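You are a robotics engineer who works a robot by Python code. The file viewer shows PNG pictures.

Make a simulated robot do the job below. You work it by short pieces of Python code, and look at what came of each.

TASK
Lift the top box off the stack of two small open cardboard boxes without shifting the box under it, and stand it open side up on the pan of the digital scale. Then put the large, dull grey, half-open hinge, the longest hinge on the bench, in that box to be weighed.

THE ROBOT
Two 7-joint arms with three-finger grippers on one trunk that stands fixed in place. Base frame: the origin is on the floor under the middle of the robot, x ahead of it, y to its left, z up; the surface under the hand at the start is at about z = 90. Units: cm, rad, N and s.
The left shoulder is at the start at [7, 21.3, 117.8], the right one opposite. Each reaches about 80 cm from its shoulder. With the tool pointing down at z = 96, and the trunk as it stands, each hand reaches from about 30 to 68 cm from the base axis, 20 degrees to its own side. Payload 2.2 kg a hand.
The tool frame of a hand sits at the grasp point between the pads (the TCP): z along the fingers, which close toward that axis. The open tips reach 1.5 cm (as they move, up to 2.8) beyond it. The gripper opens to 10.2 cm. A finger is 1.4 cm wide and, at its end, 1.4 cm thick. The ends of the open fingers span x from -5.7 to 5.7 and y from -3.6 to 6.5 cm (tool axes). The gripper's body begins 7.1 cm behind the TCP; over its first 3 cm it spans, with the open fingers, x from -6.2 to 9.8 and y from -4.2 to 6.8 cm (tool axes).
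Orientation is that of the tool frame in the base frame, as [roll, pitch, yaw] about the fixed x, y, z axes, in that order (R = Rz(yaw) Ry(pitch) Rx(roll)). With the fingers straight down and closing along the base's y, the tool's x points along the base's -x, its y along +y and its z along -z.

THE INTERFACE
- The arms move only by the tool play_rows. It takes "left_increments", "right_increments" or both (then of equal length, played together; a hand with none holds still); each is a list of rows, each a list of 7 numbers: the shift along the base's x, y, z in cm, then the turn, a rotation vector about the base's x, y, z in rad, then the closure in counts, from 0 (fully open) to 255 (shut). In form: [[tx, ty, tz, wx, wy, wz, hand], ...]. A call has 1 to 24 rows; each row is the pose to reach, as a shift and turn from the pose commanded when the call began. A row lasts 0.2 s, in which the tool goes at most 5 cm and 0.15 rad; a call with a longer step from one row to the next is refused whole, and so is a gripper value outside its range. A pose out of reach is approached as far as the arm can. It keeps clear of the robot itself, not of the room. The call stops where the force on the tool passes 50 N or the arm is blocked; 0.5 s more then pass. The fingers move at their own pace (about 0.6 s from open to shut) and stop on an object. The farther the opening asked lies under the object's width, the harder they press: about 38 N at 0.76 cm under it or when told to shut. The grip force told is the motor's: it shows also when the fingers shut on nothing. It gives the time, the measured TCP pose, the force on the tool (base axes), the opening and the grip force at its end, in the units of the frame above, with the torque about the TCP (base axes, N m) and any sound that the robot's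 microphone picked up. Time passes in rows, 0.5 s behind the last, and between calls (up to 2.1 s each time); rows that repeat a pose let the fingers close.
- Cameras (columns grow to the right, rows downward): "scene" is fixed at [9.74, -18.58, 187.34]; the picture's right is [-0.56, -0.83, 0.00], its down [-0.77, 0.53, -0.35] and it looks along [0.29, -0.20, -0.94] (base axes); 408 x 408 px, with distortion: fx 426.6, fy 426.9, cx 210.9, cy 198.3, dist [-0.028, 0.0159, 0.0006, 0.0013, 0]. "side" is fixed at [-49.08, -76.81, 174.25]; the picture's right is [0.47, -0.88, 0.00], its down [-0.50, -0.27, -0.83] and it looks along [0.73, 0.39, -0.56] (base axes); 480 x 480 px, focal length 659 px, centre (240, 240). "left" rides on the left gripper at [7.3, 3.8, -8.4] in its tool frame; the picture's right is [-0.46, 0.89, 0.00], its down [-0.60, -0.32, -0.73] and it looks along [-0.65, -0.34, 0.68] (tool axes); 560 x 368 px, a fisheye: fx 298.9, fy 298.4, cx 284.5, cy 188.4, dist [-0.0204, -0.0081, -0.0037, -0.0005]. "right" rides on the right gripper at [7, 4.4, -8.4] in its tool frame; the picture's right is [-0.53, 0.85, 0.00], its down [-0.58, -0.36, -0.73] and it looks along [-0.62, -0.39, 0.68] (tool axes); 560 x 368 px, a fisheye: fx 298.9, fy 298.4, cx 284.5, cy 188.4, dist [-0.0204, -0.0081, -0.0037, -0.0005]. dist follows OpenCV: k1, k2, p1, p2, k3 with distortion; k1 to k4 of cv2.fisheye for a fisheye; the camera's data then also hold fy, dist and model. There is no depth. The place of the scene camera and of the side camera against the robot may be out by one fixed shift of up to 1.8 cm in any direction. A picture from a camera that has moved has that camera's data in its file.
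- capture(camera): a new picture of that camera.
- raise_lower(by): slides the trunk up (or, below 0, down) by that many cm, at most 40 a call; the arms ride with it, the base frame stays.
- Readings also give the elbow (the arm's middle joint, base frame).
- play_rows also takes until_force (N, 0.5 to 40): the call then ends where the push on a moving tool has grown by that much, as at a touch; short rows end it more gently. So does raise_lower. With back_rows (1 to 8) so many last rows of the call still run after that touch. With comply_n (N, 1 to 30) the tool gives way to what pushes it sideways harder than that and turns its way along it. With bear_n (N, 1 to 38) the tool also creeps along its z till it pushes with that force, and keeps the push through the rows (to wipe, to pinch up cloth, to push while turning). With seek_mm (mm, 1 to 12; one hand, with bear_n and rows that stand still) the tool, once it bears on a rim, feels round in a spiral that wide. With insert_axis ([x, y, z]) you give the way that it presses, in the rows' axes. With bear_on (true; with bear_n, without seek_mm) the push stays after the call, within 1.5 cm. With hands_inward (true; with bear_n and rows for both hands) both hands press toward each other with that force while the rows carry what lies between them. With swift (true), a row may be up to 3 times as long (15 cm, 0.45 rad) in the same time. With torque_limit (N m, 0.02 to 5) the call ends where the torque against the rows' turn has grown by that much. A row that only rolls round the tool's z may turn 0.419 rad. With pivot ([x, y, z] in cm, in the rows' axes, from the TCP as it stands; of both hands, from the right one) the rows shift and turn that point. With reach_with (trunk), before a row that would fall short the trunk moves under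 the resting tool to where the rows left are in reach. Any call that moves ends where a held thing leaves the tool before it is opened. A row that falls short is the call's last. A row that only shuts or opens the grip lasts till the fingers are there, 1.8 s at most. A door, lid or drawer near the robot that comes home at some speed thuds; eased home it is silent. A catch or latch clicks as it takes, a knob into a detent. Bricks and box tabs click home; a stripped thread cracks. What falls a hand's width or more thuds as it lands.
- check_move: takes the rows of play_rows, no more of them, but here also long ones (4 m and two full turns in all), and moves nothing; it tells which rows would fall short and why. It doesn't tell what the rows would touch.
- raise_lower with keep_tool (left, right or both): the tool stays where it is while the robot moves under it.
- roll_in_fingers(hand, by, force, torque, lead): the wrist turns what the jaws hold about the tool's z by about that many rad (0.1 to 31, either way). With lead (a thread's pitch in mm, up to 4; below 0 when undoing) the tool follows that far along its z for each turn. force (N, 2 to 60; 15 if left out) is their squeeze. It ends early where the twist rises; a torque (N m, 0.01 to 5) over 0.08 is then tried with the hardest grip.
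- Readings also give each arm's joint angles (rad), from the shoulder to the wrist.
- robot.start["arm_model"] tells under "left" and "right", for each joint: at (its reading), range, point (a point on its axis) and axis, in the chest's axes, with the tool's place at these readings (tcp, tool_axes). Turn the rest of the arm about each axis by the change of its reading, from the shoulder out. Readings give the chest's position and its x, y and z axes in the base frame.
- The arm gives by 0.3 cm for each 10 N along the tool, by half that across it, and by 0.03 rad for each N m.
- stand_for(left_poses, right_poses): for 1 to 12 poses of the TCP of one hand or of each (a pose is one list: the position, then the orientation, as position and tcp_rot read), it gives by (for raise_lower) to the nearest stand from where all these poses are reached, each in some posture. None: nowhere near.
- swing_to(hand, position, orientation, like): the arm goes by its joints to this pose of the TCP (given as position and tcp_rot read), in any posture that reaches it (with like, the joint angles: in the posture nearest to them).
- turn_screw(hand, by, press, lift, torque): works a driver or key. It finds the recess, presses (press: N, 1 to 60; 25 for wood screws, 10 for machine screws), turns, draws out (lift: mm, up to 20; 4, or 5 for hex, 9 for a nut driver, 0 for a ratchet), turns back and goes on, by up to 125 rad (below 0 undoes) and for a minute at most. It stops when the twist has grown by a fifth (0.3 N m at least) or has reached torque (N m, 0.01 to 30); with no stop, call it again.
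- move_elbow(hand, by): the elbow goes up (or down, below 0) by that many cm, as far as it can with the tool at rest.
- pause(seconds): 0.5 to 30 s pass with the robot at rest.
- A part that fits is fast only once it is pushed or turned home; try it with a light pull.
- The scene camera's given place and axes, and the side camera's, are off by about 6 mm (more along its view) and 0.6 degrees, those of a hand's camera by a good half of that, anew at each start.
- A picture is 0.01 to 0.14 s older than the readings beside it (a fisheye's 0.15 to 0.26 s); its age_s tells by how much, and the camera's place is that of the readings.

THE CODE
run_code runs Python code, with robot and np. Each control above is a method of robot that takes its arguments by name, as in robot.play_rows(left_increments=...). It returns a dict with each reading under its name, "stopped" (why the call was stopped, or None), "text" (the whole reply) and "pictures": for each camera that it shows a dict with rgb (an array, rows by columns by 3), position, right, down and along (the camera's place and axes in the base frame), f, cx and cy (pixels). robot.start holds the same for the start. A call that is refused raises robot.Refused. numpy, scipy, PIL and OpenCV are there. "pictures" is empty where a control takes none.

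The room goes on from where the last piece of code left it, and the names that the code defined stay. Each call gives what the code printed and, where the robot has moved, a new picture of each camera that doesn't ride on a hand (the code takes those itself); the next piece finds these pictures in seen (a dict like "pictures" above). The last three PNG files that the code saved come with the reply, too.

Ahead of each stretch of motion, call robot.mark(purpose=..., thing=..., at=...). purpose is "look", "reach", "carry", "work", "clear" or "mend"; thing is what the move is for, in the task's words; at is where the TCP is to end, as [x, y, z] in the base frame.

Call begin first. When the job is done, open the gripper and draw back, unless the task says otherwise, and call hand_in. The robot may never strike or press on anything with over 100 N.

Request:
begin()

```text
The code runs in /workdir/runs/start0.
time: 0.0
left_position: [41.23, -0.15, 126.65]
left_tcp_rot: [-3.141, 0.0, 3.14]
left_contact_force: [-0.4, -0.6, -0.3]
left_torque: [-0.01, -0.01, 0.01]
left_opening: 10.01
left_gripper_force: 0.0
left_joint angles: [2.155, 0.141, -1.346, 1.241, 2.068, -2.011, 1.281]
left_elbow: [31.97, 22.86, 135.23]
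right_position: [29.59, -43.68, 131.01]
right_tcp_rot: [3.14, -0.001, -3.141]
right_contact_force: [-0.2, 0.9, 0.8]
right_torque: [-0.02, -0.04, -0.04]
right_opening: 9.95
right_gripper_force: 0.1
right_joint angles: [0.229, 2.339, 0.169, 1.468, 2.344, -1.991, 0.045]
right_elbow: [4.81, -42.52, 139.3]
trunk travel left (down, up): [-71.5, 22.5]
chest position: [-0.03, -0.01, 117.74]
chest axes: [[1.0, 0.0, 0.0], [0.0, 1.0, 0.0], [0.0, 0.0, 1.0]]
at 0 s; pictures: scene, side
```

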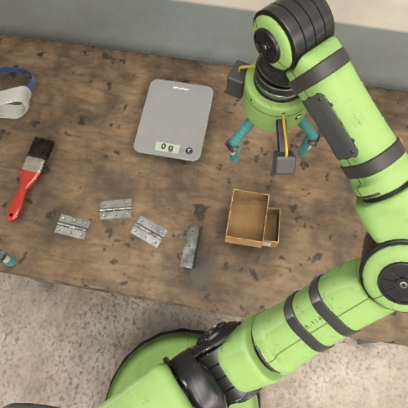

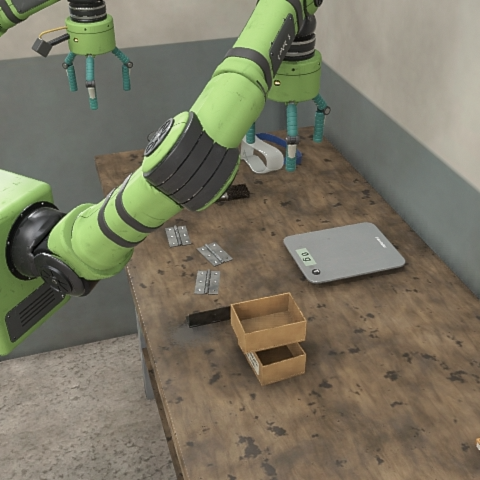

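```python
import cv2, json
from PIL import Image
S=robot.start
print(S.keys())
print(S['arm_model'])
P={}
for c in ['scene','side','left','right']:
    r=robot.capture(camera=c)
    P[c]=r['pictures'][c]
    print(c,{k:v for k,v in P[c].items() if k!='rgb'})
def save(img,name,box=None,s=1):
    if box is not None:
        img=img[box[1]:box[3],box[0]:box[2]]
    im=cv2.resize(np.asarray(img),None,fx=s,fy=s,interpolation=cv2.INTER_CUBIC)
    Image.fromarray(im).save(name)
save(P['scene']['rgb'],'a.png',(30,60,310,290),4)
save(P['side']['rgb'],'b.png',(150,200,420,400),4)
save(np.vstack([P['left']['rgb'],P['right']['rgb']]),'c.png',None,2)
```

```text
dict_keys(['stopped', 'text', 'time', 'left_position', 'left_tcp_rot', 'left_contact_force', 'left_torque', 'left_opening', 'left_gripper_force', 'left_joint angles', 'left_elbow', 'right_position', 'right_tcp_rot', 'right_contact_force', 'right_torque', 'right_opening', 'right_gripper_force', 'right_joint angles', 'right_elbow', 'trunk travel left (down, up)', 'chest position', 'chest axes', 'pictures', 'arm_model'])
{'left': {'at': [2.15513, 0.14172, -1.3453, 1.2411, 2.06822, -2.0101, 1.28107], 'range': [[-1.15192, 2.96706], [-0.40143, 2.56563], [-2.56563, 2.56563], [0.03491, 2.51327], [-2.86234, 2.86234], [-2.00713, 2.00713], [-3.00197, 3.00197]], 'point': [[7.0, 14.62, 0.0], [7.0, 21.33, 0.0], [14.47, 22.61, 4.94], [31.88, 22.82, 17.22], [36.44, 16.37, 22.25], [41.35, -0.04, 30.3], [41.35, -0.04, 24.8]], 'axis': [[0.0, -1.0, 0.0], [-0.5516, 0.0, 0.8341], [-0.8257, -0.1413, -0.5461], [0.564, -0.2214, -0.7955], [-0.2593, 0.8672, -0.4252], [-0.9581, -0.2864, 0.0002], [0.0003, 0.0, 1.0]], 'slides': [False, False, False, False, False, False, False], 'tcp': [41.35, -0.04, 8.95], 'tool_axes': [[-1.0, -0.0006, 0.0003], [-0.0006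, 1.0, 0.0], [-0.0003, 0.0, -1.0]]}, 'right': {'at': [0.22881, 2.33822, 0.1686, 1.468, 2.3445, -1.99194, 0.04608], 'range': [[-1.15192, 2.96706], [-0.40143, 2.56563], [-2.56563, 2.56563], [0.03491, 2.51327], [-2.86234, 2.86234], [-2.00713, 2.00713], [-3.00197, 3.00197]], 'point': [[7.0, -14.62, 0.0], [7.0, -21.33, 0.0], [5.58, -27.84, 6.12], [4.93, -42.7, 21.38], [12.33, -44.41, 26.85], [29.58, -43.62, 34.59], [29.58, -43.62, 29.09]], 'axis': [[0.0, -1.0, 0.0], [-0.9739, 0.0, -0.2269], [-0.1575, -0.7197, 0.6762], [-0.3244, 0.6845, 0.6529], [0.9116, 0.0421, 0.4089], [0.0462, -0.9989, -0.0002], [0.0001, 0.0002, -1.0]], 'slides': [False, False, False, False, False, False, False], 'tcp': [29.58, -43.62, 13.24], 'tool_axes': [[-1.0, 0.0, -0.0001], [0.0, 1.0, 0.0002], [0.0001, 0.0002, -1.0]]}}
scene {'position': array([  9.74, -18.58, 187.34]), 'right': array([-0.5638, -0.8259,  0.    ]), 'down': array([-0.7722,  0.5272, -0.3548]), 'along': array([ 0.293, -0.2  , -0.935]), 'f': 426.6, 'cx': 210.9, 'cy': 198.3, 'fy': 426.9, 'dist': array([-0.028 ,  0.0159,  0.0006,  0.0013,  0.    ]), 'model': 'radial', 'age_s': 0.076}
side {'position': array([-49.08, -76.81, 174.25]), 'right': array([ 0.4716, -0.8818,  0.    ]), 'down': array([-0.4979, -0.2663, -0.8253]), 'along': array([ 0.7278,  0.3892, -0.5647]), 'f': 659.4, 'cx': 240.0, 'cy': 240.0, 'age_s': 0.066}
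left {'position': array([ 34.03,   3.64, 135.08]), 'right': array([ 0.464 ,  0.8858, -0.0019]), 'down': array([ 0.605 , -0.3153,  0.7311]), 'along': array([ 0.6471, -0.3404, -0.6822]), 'f': 298.9, 'cx': 284.5, 'cy': 188.4, 'fy': 298.4, 'dist': array([-0.0204, -0.0081, -0.0037, -0.0005]), 'model': 'fisheye', 'age_s': 0.253}
right {'position': array([ 22.57, -39.24, 139.49]), 'right': array([5.328e-01, 8.462e-01, 3.000e-04]), 'down': array([ 0.5769, -0.3635,  0.7314]), 'along': array([ 0.6191, -0.3895, -0.6819]), 'f': 298.9, 'cx': 284.5, 'cy': 188.4, 'fy': 298.4, 'dist': array([-0.0204, -0.0081, -0.0037, -0.0005]), 'model': 'fisheye', 'age_s': 0.194}
at 0 s; pictures: a.png, b.png, c.png
```

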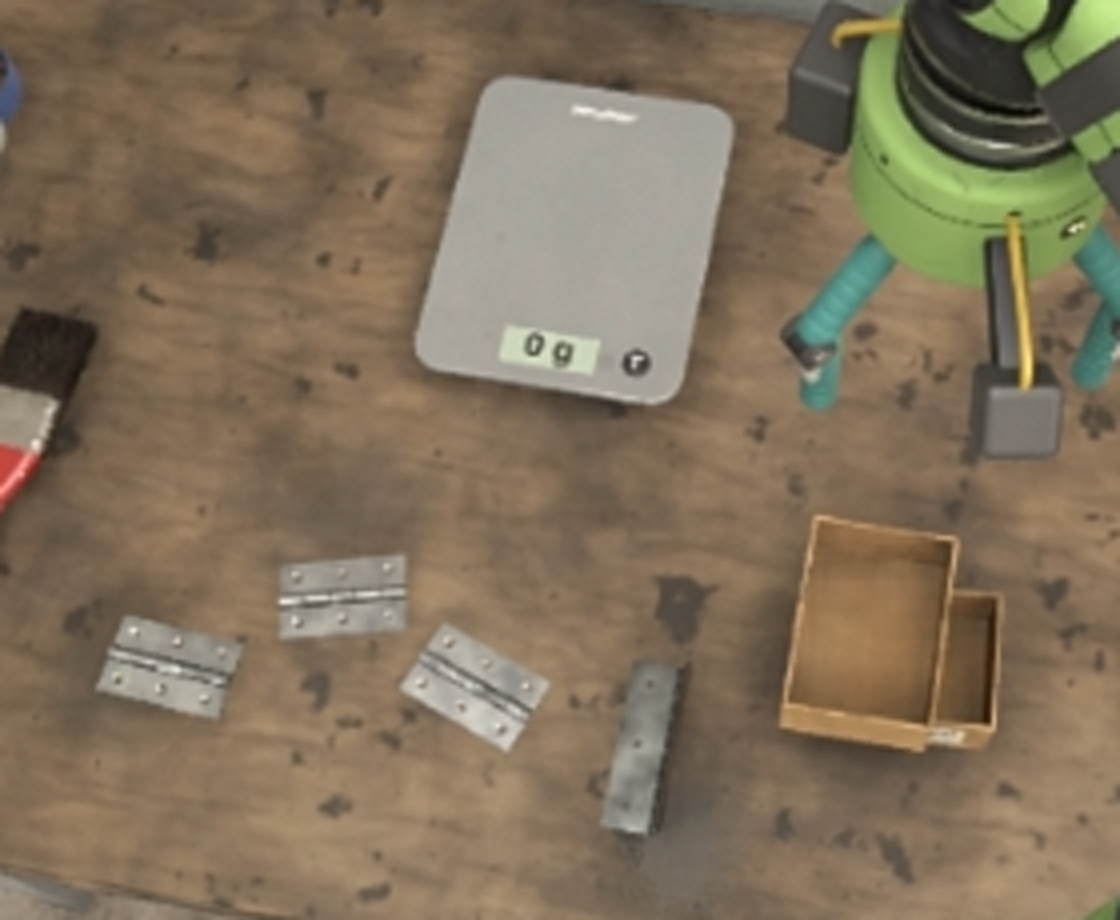

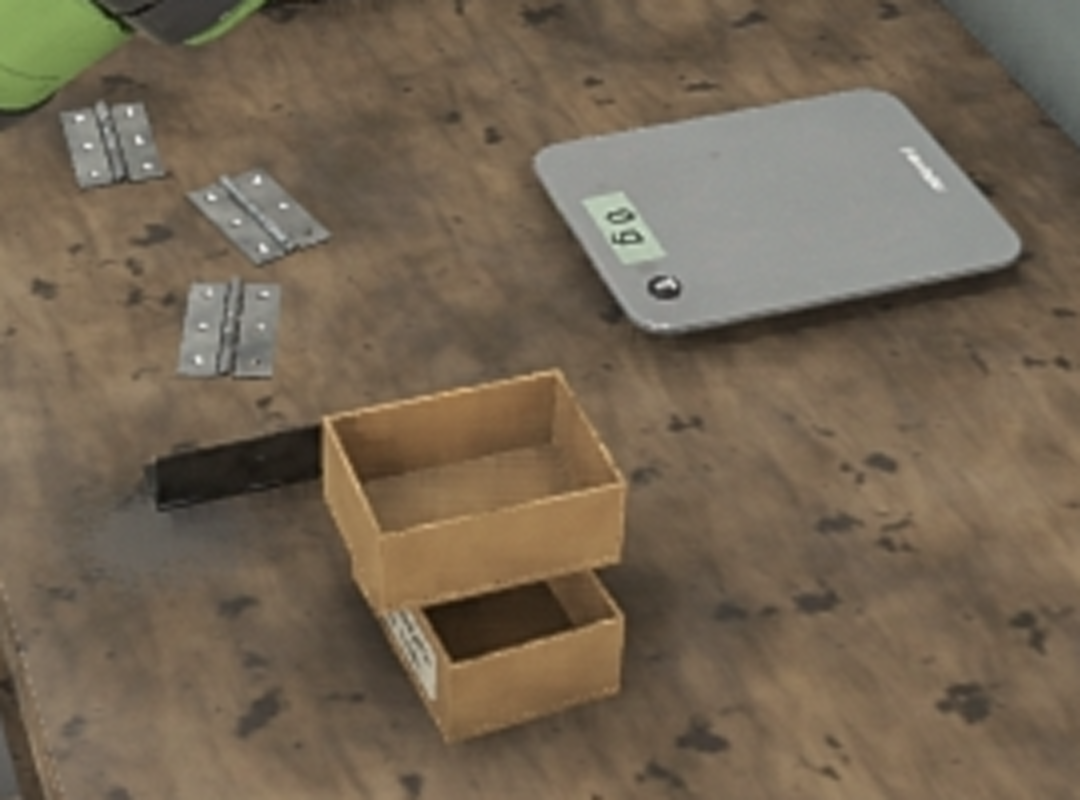

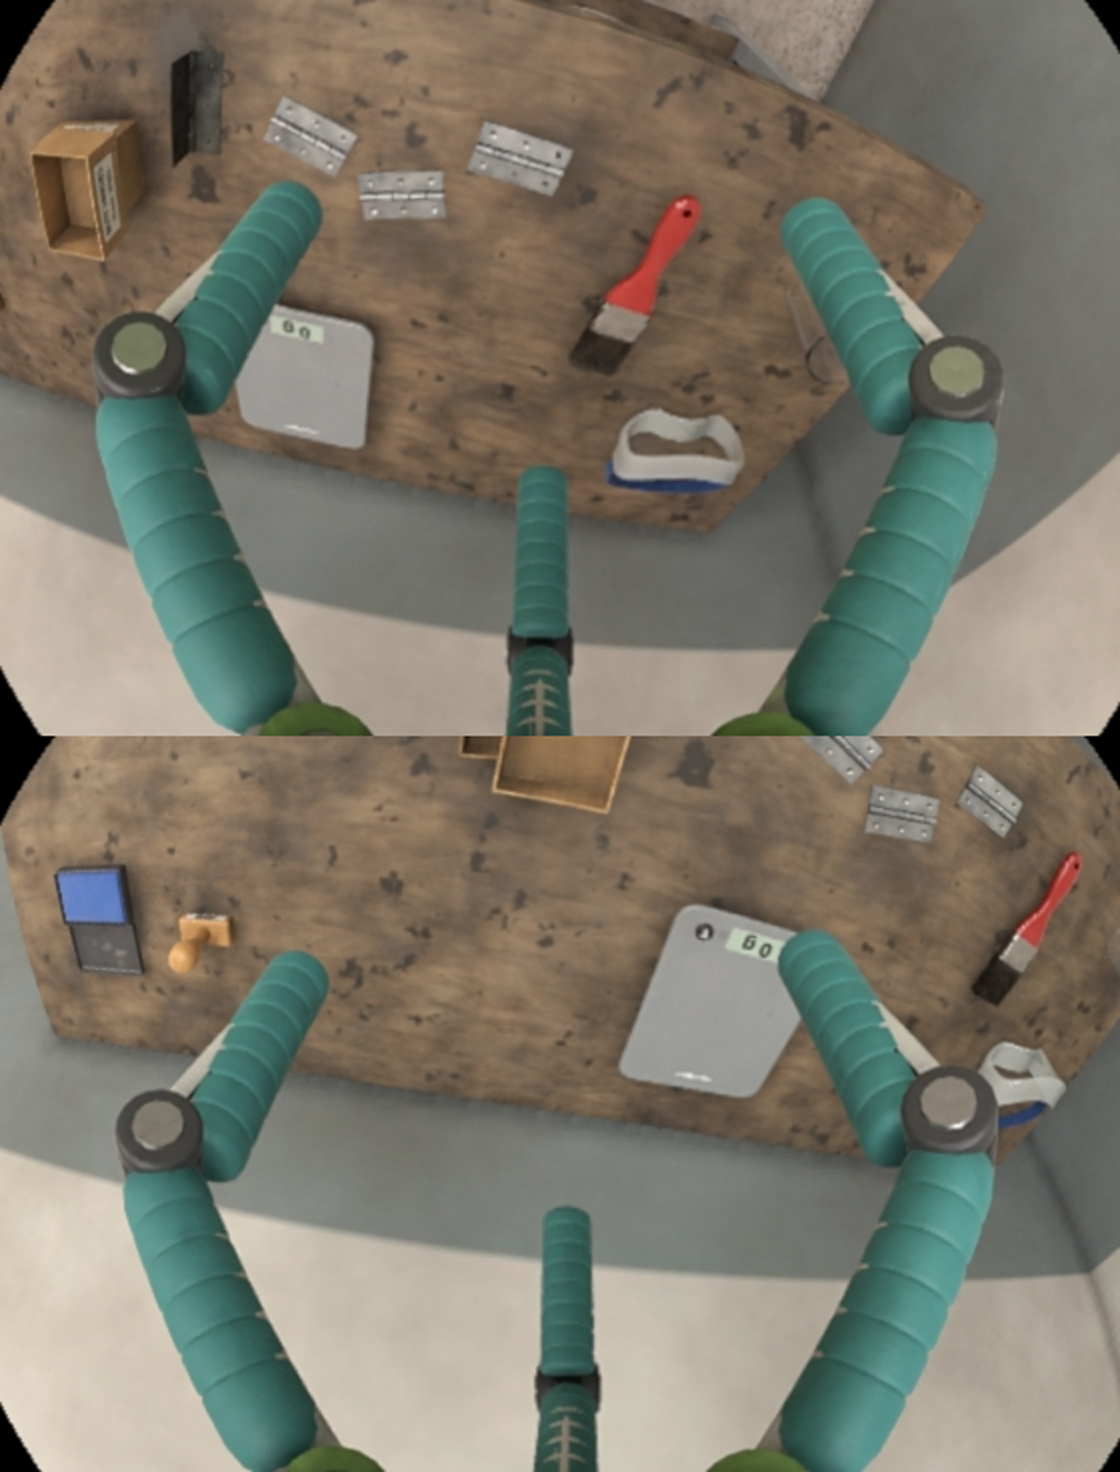

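```python
from scipy.spatial.transform import Rotation as Rot
from scipy.optimize import least_squares
def camR(c):
    R=np.array([c['right'],c['down'],c['along']],float)
    u,_,vt=np.linalg.svd(R); return u@vt
def Kof(c): return np.array([[c['f'],0,c['cx']],[0,c.get('fy',c['f']),c['cy']],[0,0,1.]])
def proj(c,X):
    X=np.atleast_2d(np.array(X,float)); Y=(X-c['position'])@camR(c).T
    m=c.get('model')
    if m=='fisheye':
        r=np.hypot(Y[:,0],Y[:,1]); th=np.arctan2(r,Y[:,2]); k=c['dist']
        td=th*(1+k[0]*th**2+k[1]*th**4+k[2]*th**6+k[3]*th**8)
        return np.c_[c['f']*td*Y[:,0]/r+c['cx'],c['fy']*td*Y[:,1]/r+c['cy']]
    d=np.array(c.get('dist',np.zeros(5)),float)
    return cv2.projectPoints(Y,np.zeros(3),np.zeros(3),Kof(c),d)[0][:,0]
def ray(c,uv):
    m=c.get('model')
    if m=='fisheye':
        x=(uv[0]-c['cx'])/c['f']; y=(uv[1]-c['cy'])/c['fy']; td=np.hypot(x,y); th=td; k=c['dist']
        for i in range(30): th=td/(1+k[0]*th**2+k[1]*th**4+k[2]*th**6+k[3]*th**8)
        v=np.array([np.sin(th)*x/td,np.sin(th)*y/td,np.cos(th)])
    else:
        d=np.array(c.get('dist',np.zeros(5)),float)
        p=cv2.undistortPoints(np.array([[uv]],float),Kof(c),d)[0,0]; v=np.array([p[0],p[1],1]); v/=np.linalg.norm(v)
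    return camR(c).T@v
def onz(c,uv,z):
    d=ray(c,uv); return c['position']+d*(z-c['position'][2])/d[2]
def tri(obs):
    A=np.zeros((3,3)); b=np.zeros(3)
    for c,uv in obs:
        d=ray(c,uv); M=np.eye(3)-np.outer(d,d); A+=M; b+=M@c['position']
    X=np.linalg.solve(A,b)
    return X,[np.round(proj(c,X)[0]-uv,1) for c,uv in obs]
def zoom(c,box,s,name=None,pts=None,lines=None,grid=10,gamma=1.0):
    img=c['rgb'][box[1]:box[3],box[0]:box[2]]
    if gamma!=1: img=(255*(img/255.)**gamma).astype(np.uint8)
    im=cv2.resize(np.asarray(img),None,fx=s,fy=s,interpolation=cv2.INTER_CUBIC).copy()
    f=lambda p:(int(round((p[0]-box[0]+.5)*s-.5)),int(round((p[1]-box[1]+.5)*s-.5)))
    if grid:
        for x in range(-(-box[0]//grid)*grid,box[2],grid):
            q=f((x,box[1])); cv2.line(im,(q[0],0),(q[0],8),(255,255,0),1); cv2.putText(im,str(x),(q[0]-12,20),0,0.4,(255,255,0),1)
        for y in range(-(-box[1]//grid)*grid,box[3],grid):
            q=f((box[0],y)); cv2.line(im,(0,q[1]),(8,q[1]),(255,255,0),1); cv2.putText(im,str(y),(10,q[1]+4),0,0.4,(255,255,0),1)
    if pts is not None:
        for p in proj(c,pts): cv2.circle(im,f(p),3,(255,0,0),1)
    if lines is not None:
        for a,b in lines:
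            q=proj(c,np.linspace(a,b,8))
            for i in range(7): cv2.line(im,f(q[i]),f(q[i+1]),(0,255,255),1)
    if name: Image.fromarray(im).save(name)
    return im
def avg(cam,n=8):
    L=[robot.capture(camera=cam)['pictures'][cam] for i in range(n)]
    c=dict(L[-1]); c['rgb']=np.mean([l['rgb'] for l in L],0).round().astype(np.uint8); return c
np.set_printoptions(precision=2,suppress=True)
P={k:avg(k,4) for k in P}
zoom(P['scene'],(170,180,290,280),9,'a.png')
zoom(P['side'],(175,280,320,395),8,'b.png')
zoom(P['left'],(5,10,135,140),8,'c.png',gamma=0.7)
```

```text
at 0 s; pictures: a.png, b.png, c.png
```

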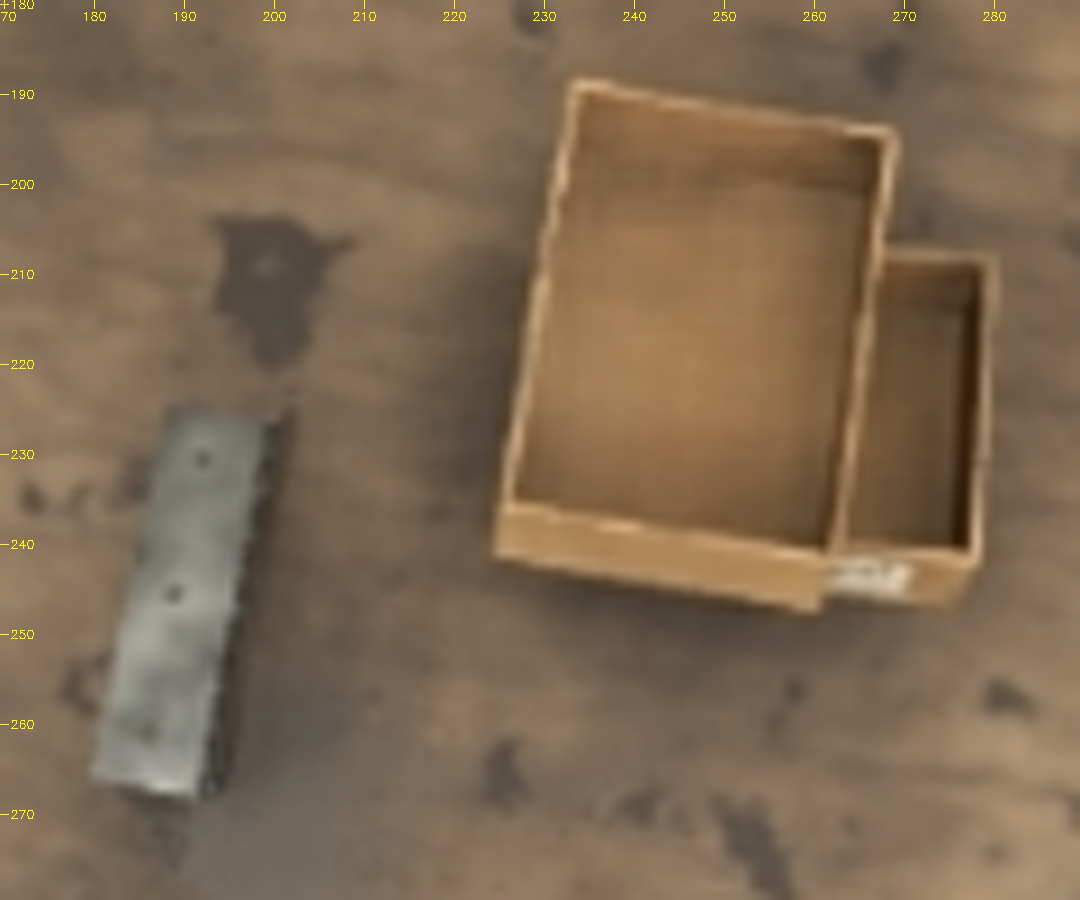

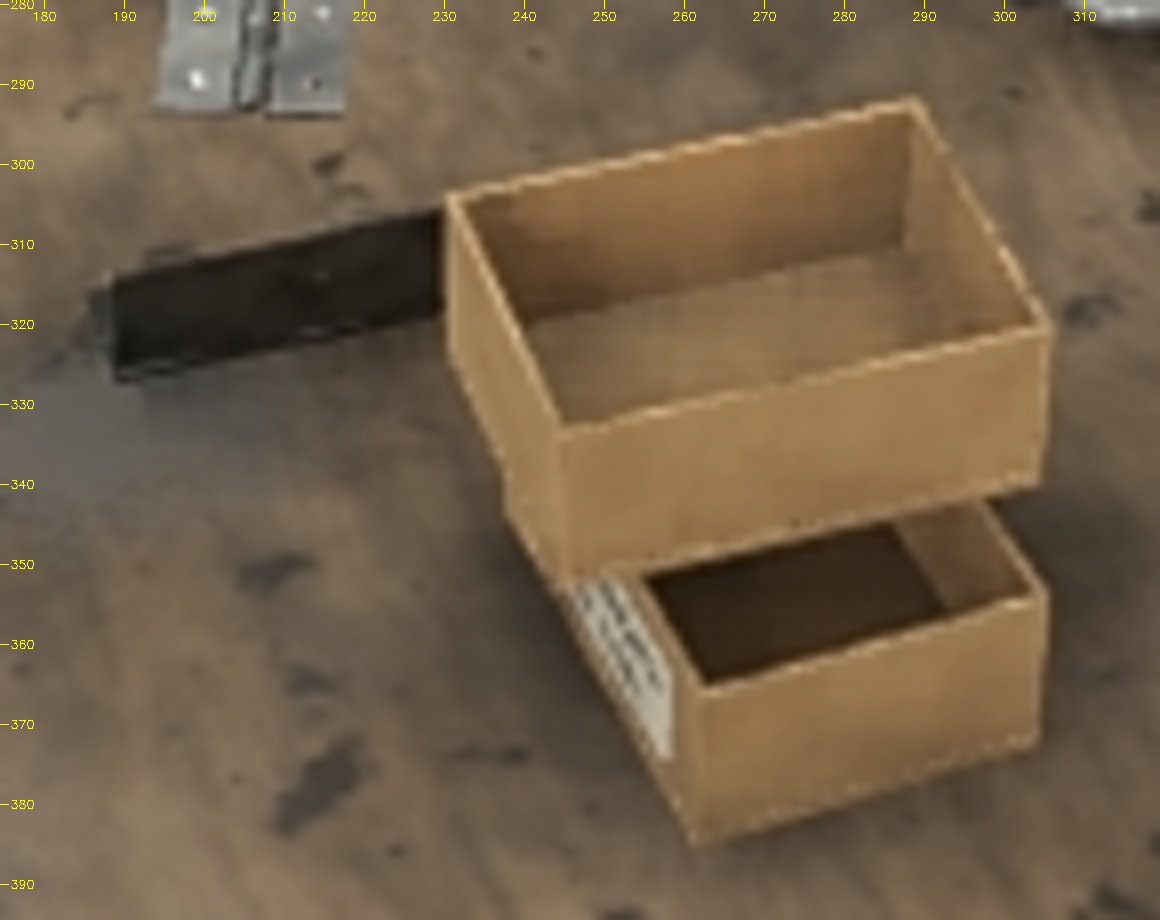

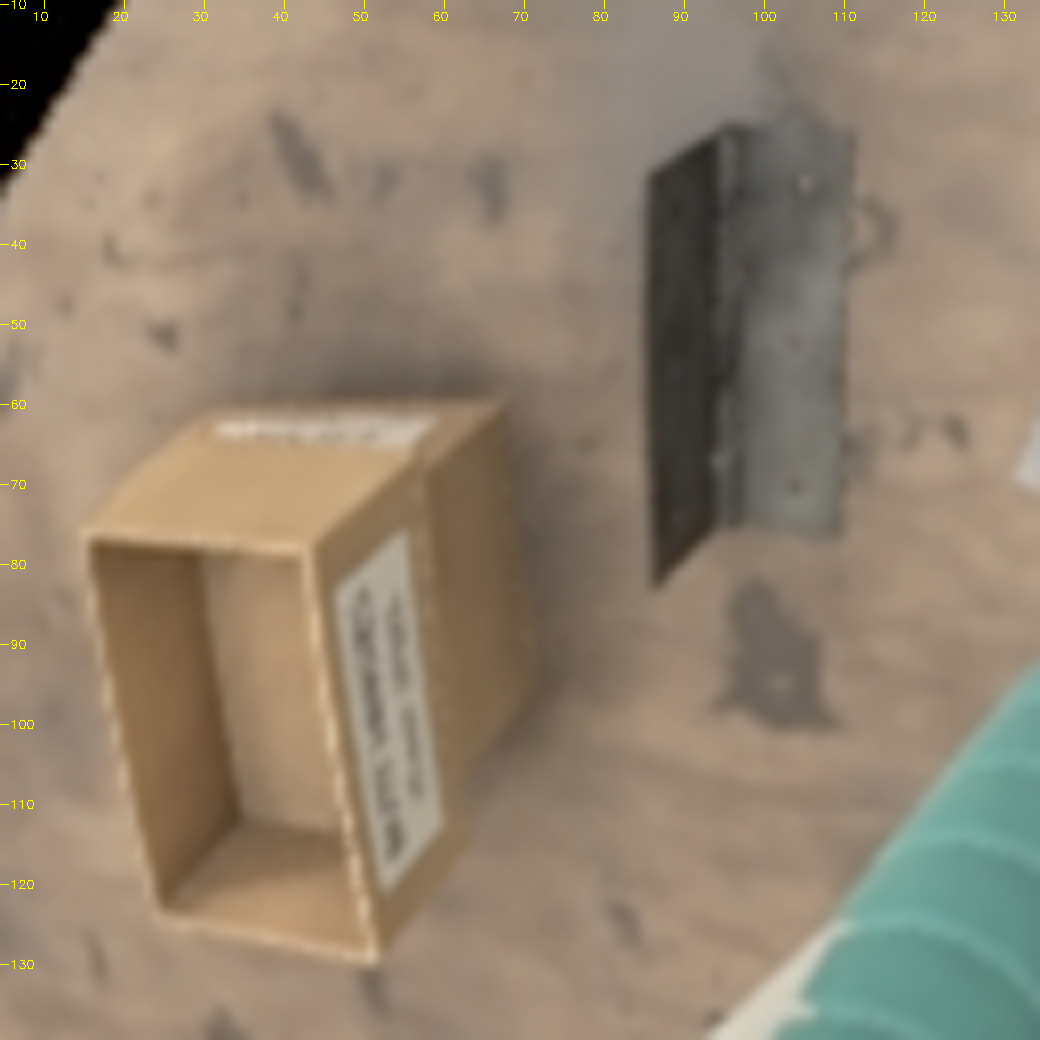

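```python
def ortho(c,z,xr,yr,res=0.1):
    xs=np.arange(xr[1],xr[0],-res); ys=np.arange(yr[1],yr[0],-res)
    Yg,Xg=np.meshgrid(ys,xs)
    uv=proj(c,np.c_[Xg.ravel(),Yg.ravel(),np.full(Xg.size,z)]).astype(np.float32)
    return cv2.remap(c['rgb'],uv[:,0].reshape(Xg.shape),uv[:,1].reshape(Xg.shape),cv2.INTER_CUBIC)
xr=(0,80); yr=(-75,15)
O={k:ortho(P[k],90,xr,yr,0.125) for k in P}
Image.fromarray(np.vstack([np.hstack([O['scene'],O['side']]),np.hstack([O['left'],O['right']])])).save('a.png')
zoom(P['right'],(215,0,375,60),7,'b.png')
zoom(P['right'],(295,70,425,200),7,'c.png')
corn={'A':dict(scene=(233.67,189.1),side=(288.8,292.3),left=(51.56,129.2)),
'B':dict(scene=(268.8,194.2),side=(305.4,320.3),left=(24.56,123.3)),
'C':dict(scene=(262.3,241.4),side=(244.8,333.6),left=(15.6,76.8)),
'D':dict(scene=(225.8,235.9),side=(231.06,304.3),left=(43.06,78.4))}
for k,v in corn.items(): print(k,tri([(P[c],np.array(u)) for c,u in v.items()]))
```

```text
A (array([ 34.81, -41.91, 101.47]), [array([1. , 3.7]), array([ 1.2, -1. ]), array([1.3, 2.8])])
B (array([ 29.54, -47.4 , 101.31]), [array([0.7, 4.3]), array([ 1.5, -0.9]), array([1.1, 3.2])])
C (array([ 22.2 , -40.03, 101.17]), [array([0.1, 3.4]), array([ 2.5, -1.4]), array([0.5, 1.2])])
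D (array([ 27.4 , -34.52, 101.35]), [array([0.5, 3.1]), array([ 1.8, -1.3]), array([0.9, 1.5])])
at 0 s; pictures: a.png, b.png, c.png
```

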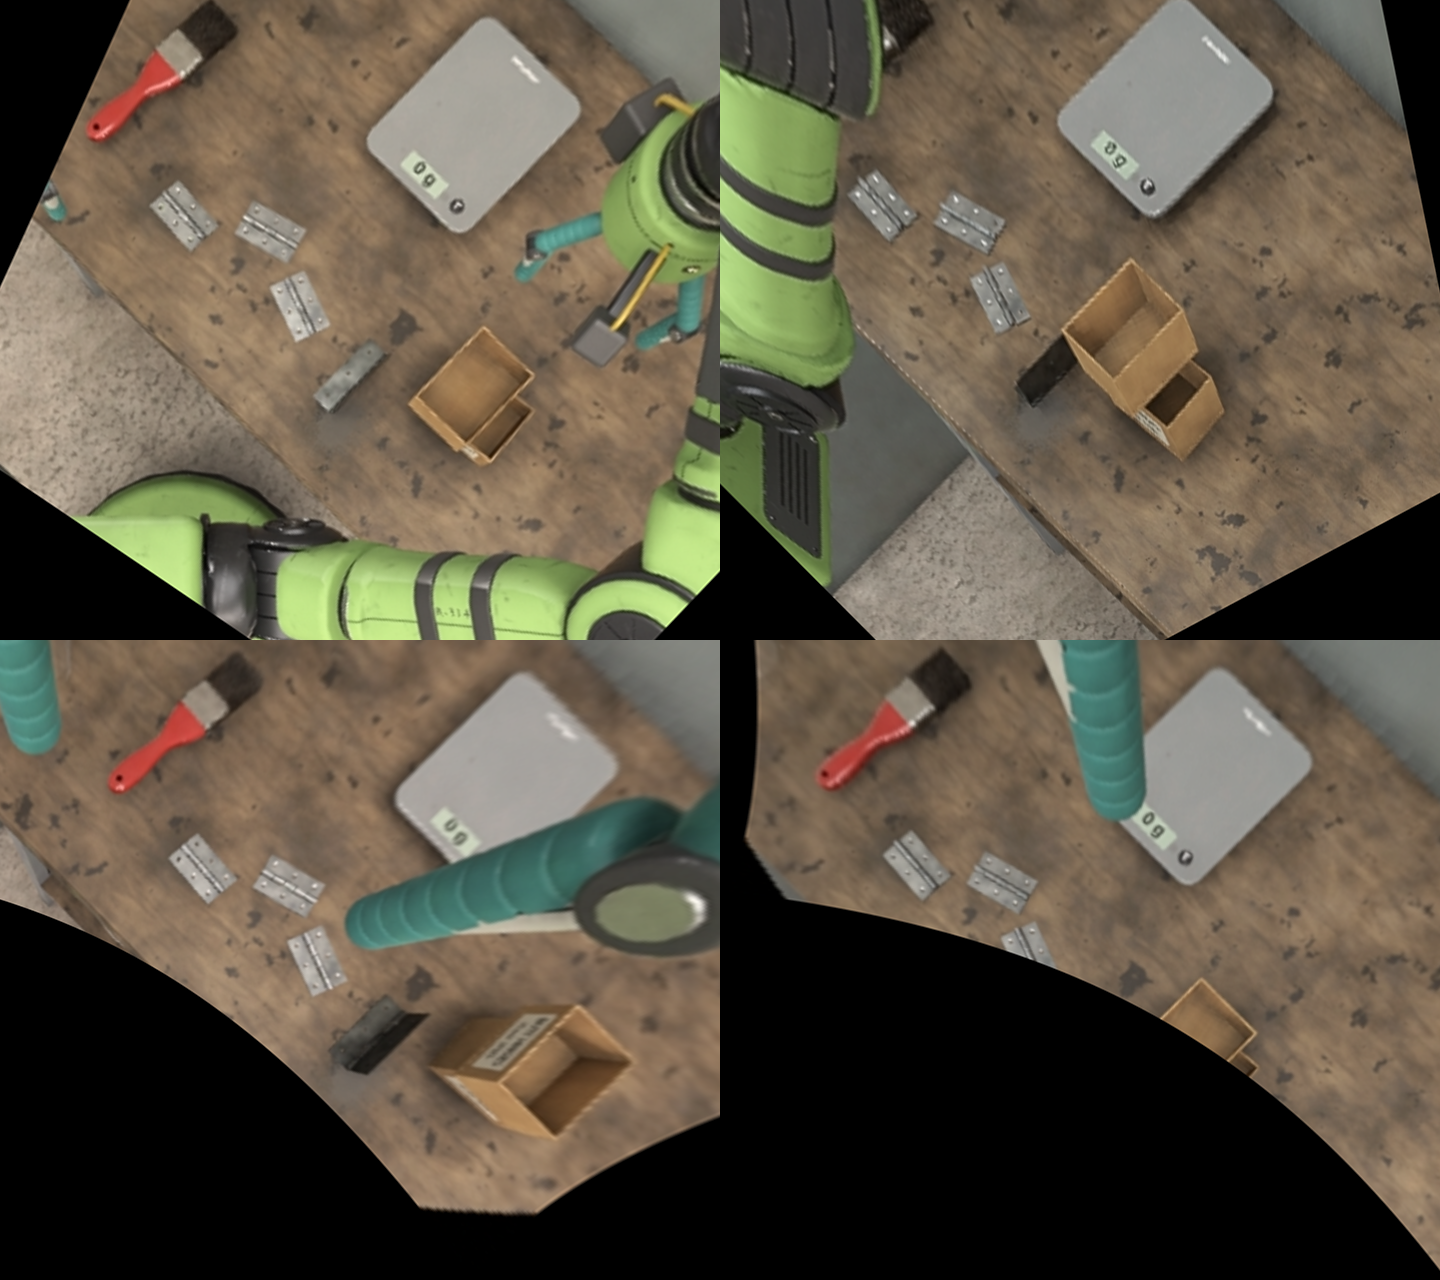

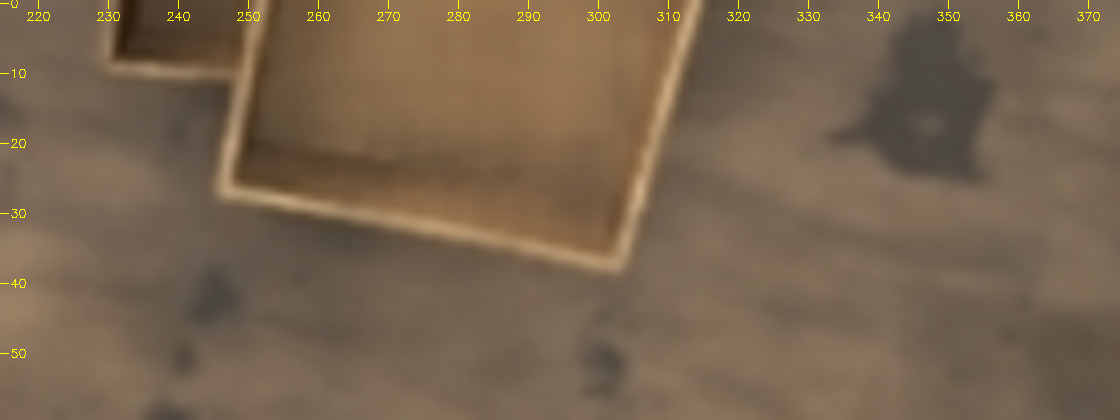

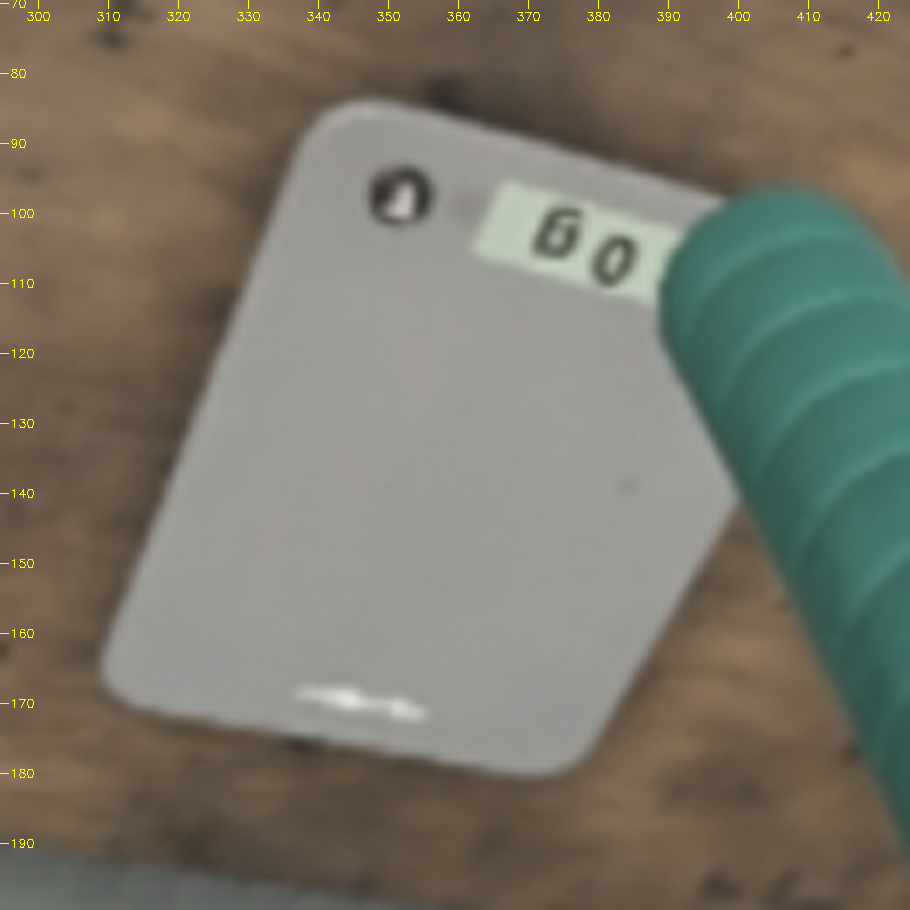

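```python
from scipy.ndimage import gaussian_filter, binary_erosion
def prep(c,z,xr,yr,res):
    o=ortho(c,z,xr,yr,res).astype(np.float32)
    g=np.log(o.mean(2)+5)
    s=0.125/res
    hp=gaussian_filter(g,1.3*s)-gaussian_filter(g,10*s)
    sm=gaussian_filter(o,(2,2,0))
    wood=(sm[...,0]>sm[...,1]+1)&(sm[...,0]>35)&(sm[...,0]<1.6*sm[...,1])
    return hp.astype(np.float32),wood
def match_tracks(C,z,xr,yr,res=0.125,h=24,sr=40,thr=0.75,excl=None):
    Q={k:prep(c,z,xr,yr,res) for k,c in C.items()}
    toX=lambda r,cc:np.array([xr[1]-r*res,yr[1]-cc*res,z])
    if excl is not None:
        for k,c in C.items():
            for pts in excl:
                g=[c['position']+(p-c['position'])*(z-c['position'][2])/(p[2]-c['position'][2]) for p in np.array(pts,float)]
                q=np.array([[(yr[1]-p[1])/res,(xr[1]-p[0])/res] for p in g]).astype(np.int32)
                m=np.zeros(Q[k][1].shape,np.uint8); cv2.fillConvexPoly(m,cv2.convexHull(q),1)
                Q[k][1][m>0]=False
    tracks=[]; used=[]
    for ref in C:
        hp,w=Q[ref]
        ok=cv2.blur(w.astype(np.float32),(2*h+9,2*h+9))>0.97
        ok[:h+sr+1]=0; ok[-h-sr-1:]=0; ok[:,:h+sr+1]=0; ok[:,-h-sr-1:]=0
        F=cv2.goodFeaturesToTrack(hp,200,0.03,h*1.2,mask=ok.astype(np.uint8),blockSize=13)
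        if F is None: continue
        for cc,r in F[:,0].astype(int):
            if any(np.hypot(r-a,cc-b)<h*1.2 for a,b in used): continue
            T=hp[r-h:r+h+1,cc-h:cc+h+1]; tr={ref:proj(C[ref],toX(r,cc))[0]}
            for k in C:
                if k==ref: continue
                W=Q[k][0][r-h-sr:r+h+sr+1,cc-h-sr:cc+h+sr+1]
                M=cv2.matchTemplate(W,T,cv2.TM_CCOEFF_NORMED); _,mx,_,(j,i)=cv2.minMaxLoc(M)
                if mx>thr and 0<i<2*sr and 0<j<2*sr and Q[k][1][r+i-sr-h:r+i-sr+h,cc+j-sr-h:cc+j-sr+h].mean()>0.95:
                    di=0.5*(M[i-1,j]-M[i+1,j])/(M[i-1,j]-2*mx+M[i+1,j]); dj=0.5*(M[i,j-1]-M[i,j+1])/(M[i,j-1]-2*mx+M[i,j+1])
                    tr[k]=proj(C[k],toX(r+i-sr+di,cc+j-sr+dj))[0]
            if len(tr)>1: tracks.append((toX(r,cc),tr)); used.append((r,cc))
    return tracks
boxhull=[[x,y,z] for x,y in [(36.5,-42),(29.5,-49),(26,-51),(19,-44),(20,-40),(27.4,-33)] for z in (90,102)]
tracks=match_tracks(P,90,(-20,100),(-100,40),excl=[boxhull])
from collections import Counter
print(len(tracks),Counter(tuple(sorted(t[1])) for t in tracks))
```

```text
111 Counter({('left', 'scene'): 24, ('right', 'side'): 22, ('scene', 'side'): 16, ('left', 'scene', 'side'): 12, ('right', 'scene', 'side'): 10, ('left', 'right', 'scene'): 8, ('left', 'right', 'scene', 'side'): 8, ('left', 'right'): 6, ('left', 'right', 'side'): 3, ('right', 'scene'): 2})
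at 0 s; pictures: none, as the robot has not moved
```

```python
corn['A']['right']=(303.0,37.5); corn['B']['right']=(246.7,26.8)
def adj(c,p):
    # correction in the camera's own axes
    R=camR(c); d=dict(c); d['position']=c['position']+R.T@p[:3]
    R2=Rot.from_rotvec(p[3:6]).as_matrix()@R
    d['right'],d['down'],d['along']=R2; return d
names=['scene','side','left','right']
def BA(views,ptracks,ftracks,fixed=(),x0=None,zprior=(90,0.4)):
    # views: key->(camname,cam)
    def unpack(x):
        cp={n:x[6*i:6*i+6] for i,n in enumerate(names)}
        return cp,x[24],x[25:25+2*len(ptracks)].reshape(-1,2),x[25+2*len(ptracks):].reshape(-1,3)
    obs={k:[[],[]] for k in views}
    for i,(X,t) in enumerate(list(ptracks)+list(ftracks)+list(fixed)):
        for k,uv in t.items(): obs[k][0].append(i); obs[k][1].append(uv)
    def res(x,detail=False):
        cp,z,XY,F=unpack(x)
        X=np.vstack([np.c_[XY,np.full(len(XY),z)],F]+[np.atleast_2d(f[0]) for f in fixed])
        r=[];D={}
        for k,(n,c) in views.items():
            if not obs[k][0]: continue
            e=(proj(adj(c,cp[n]),X[obs[k][0]])-np.array(obs[k][1]))
            D[k]=e; e=e.ravel()/0.35
            r.append(np.sign(e)*np.sqrt(4*np.log1p(e*e/4)))
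        for n in names:
            sp,sr_=(1.1,0.009) if n in('scene','side') else (0.25,0.005)
            r.append(cp[n][:3]/sp); r.append(cp[n][3:]/sr_)
        r.append([(z-zprior[0])/zprior[1]])
        return D if detail else np.concatenate(r)
    x=np.r_[np.zeros(24) if x0 is None else np.concatenate([x0[n] for n in names]),zprior[0],np.concatenate([t[0][:2] for t in ptracks]),np.concatenate([t[0] for t in ftracks])]
    s=least_squares(res,x,x_scale='jac',max_nfev=80)
    D=res(s.x,True); print({k:round(float(np.median(np.linalg.norm(e,axis=1))),2) for k,e in D.items()},s.cost,s.status)
    cov=np.linalg.inv(s.jac.T@s.jac); print('sd last pt',np.sqrt(np.diag(cov))[-3:],'sd z',np.sqrt(cov[24,24]))
    return unpack(s.x)
ft=[(tri([(P[c],np.array(u)) for c,u in v.items()])[0],v) for v in corn.values()]
views={k:(k,P[k]) for k in P}
cp,zt,XY,F=BA(views,tracks,ft)
for n in names: print(n,cp[n][:3],np.degrees(cp[n][3:]))
print(zt,F,[np.linalg.norm(F[i]-F[i-1]) for i in range(4)])
C={k:adj(P[k],cp[k]) for k in P}
def tips(pos,rot,r=5.72,z=0.8):
    R=Rot.from_euler('xyz',rot).as_matrix()
    return np.array([pos+R@np.array([r*np.cos(a),r*np.sin(a),z]) for a in np.radians([90,210,330])])
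tp=np.vstack([tips(np.array(S[h+'_position']),S[h+'_tcp_rot']) for h in('left','right')])
zoom(C['scene'],(210,50,340,190),7,'a.png',pts=tp)
zoom(C['side'],(20,0,350,190),4,'b.png',pts=tp,grid=20)
Image.fromarray(np.vstack([zoom(C[h],(0,40,560,368),2,pts=tp[3*i:3*i+3],grid=40) for i,h in enumerate(['left','right'])])).save('c.png')
```

```text
{'scene': 0.15, 'side': 0.08, 'left': 0.2, 'right': 0.09} 256.9217996715451 2
sd last pt [0.2  0.21 0.24] sd z 0.26578734651576696
scene [ 1.02 -0.02  0.95] [ 0.37 -0.45 -0.57]
side [ 0.72  0.81 -0.97] [ 0.54 -0.55 -0.32]
left [0.18 0.05 0.15] [-0.22 -0.42  0.07]
right [-0.06 -0.15 -0.06] [ 0.   -0.22 -0.02]
90.46413273278718 [[ 34.74 -43.82  99.34]
 [ 29.28 -49.34  99.34]
 [ 21.75 -41.77  99.3 ]
 [ 27.14 -36.23  99.31]] [np.float64(10.740206515212442), np.float64(7.764458514839242), np.float64(10.674623386864763), np.float64(7.722346089855838)]
at 0 s; pictures: a.png, b.png, c.png
```

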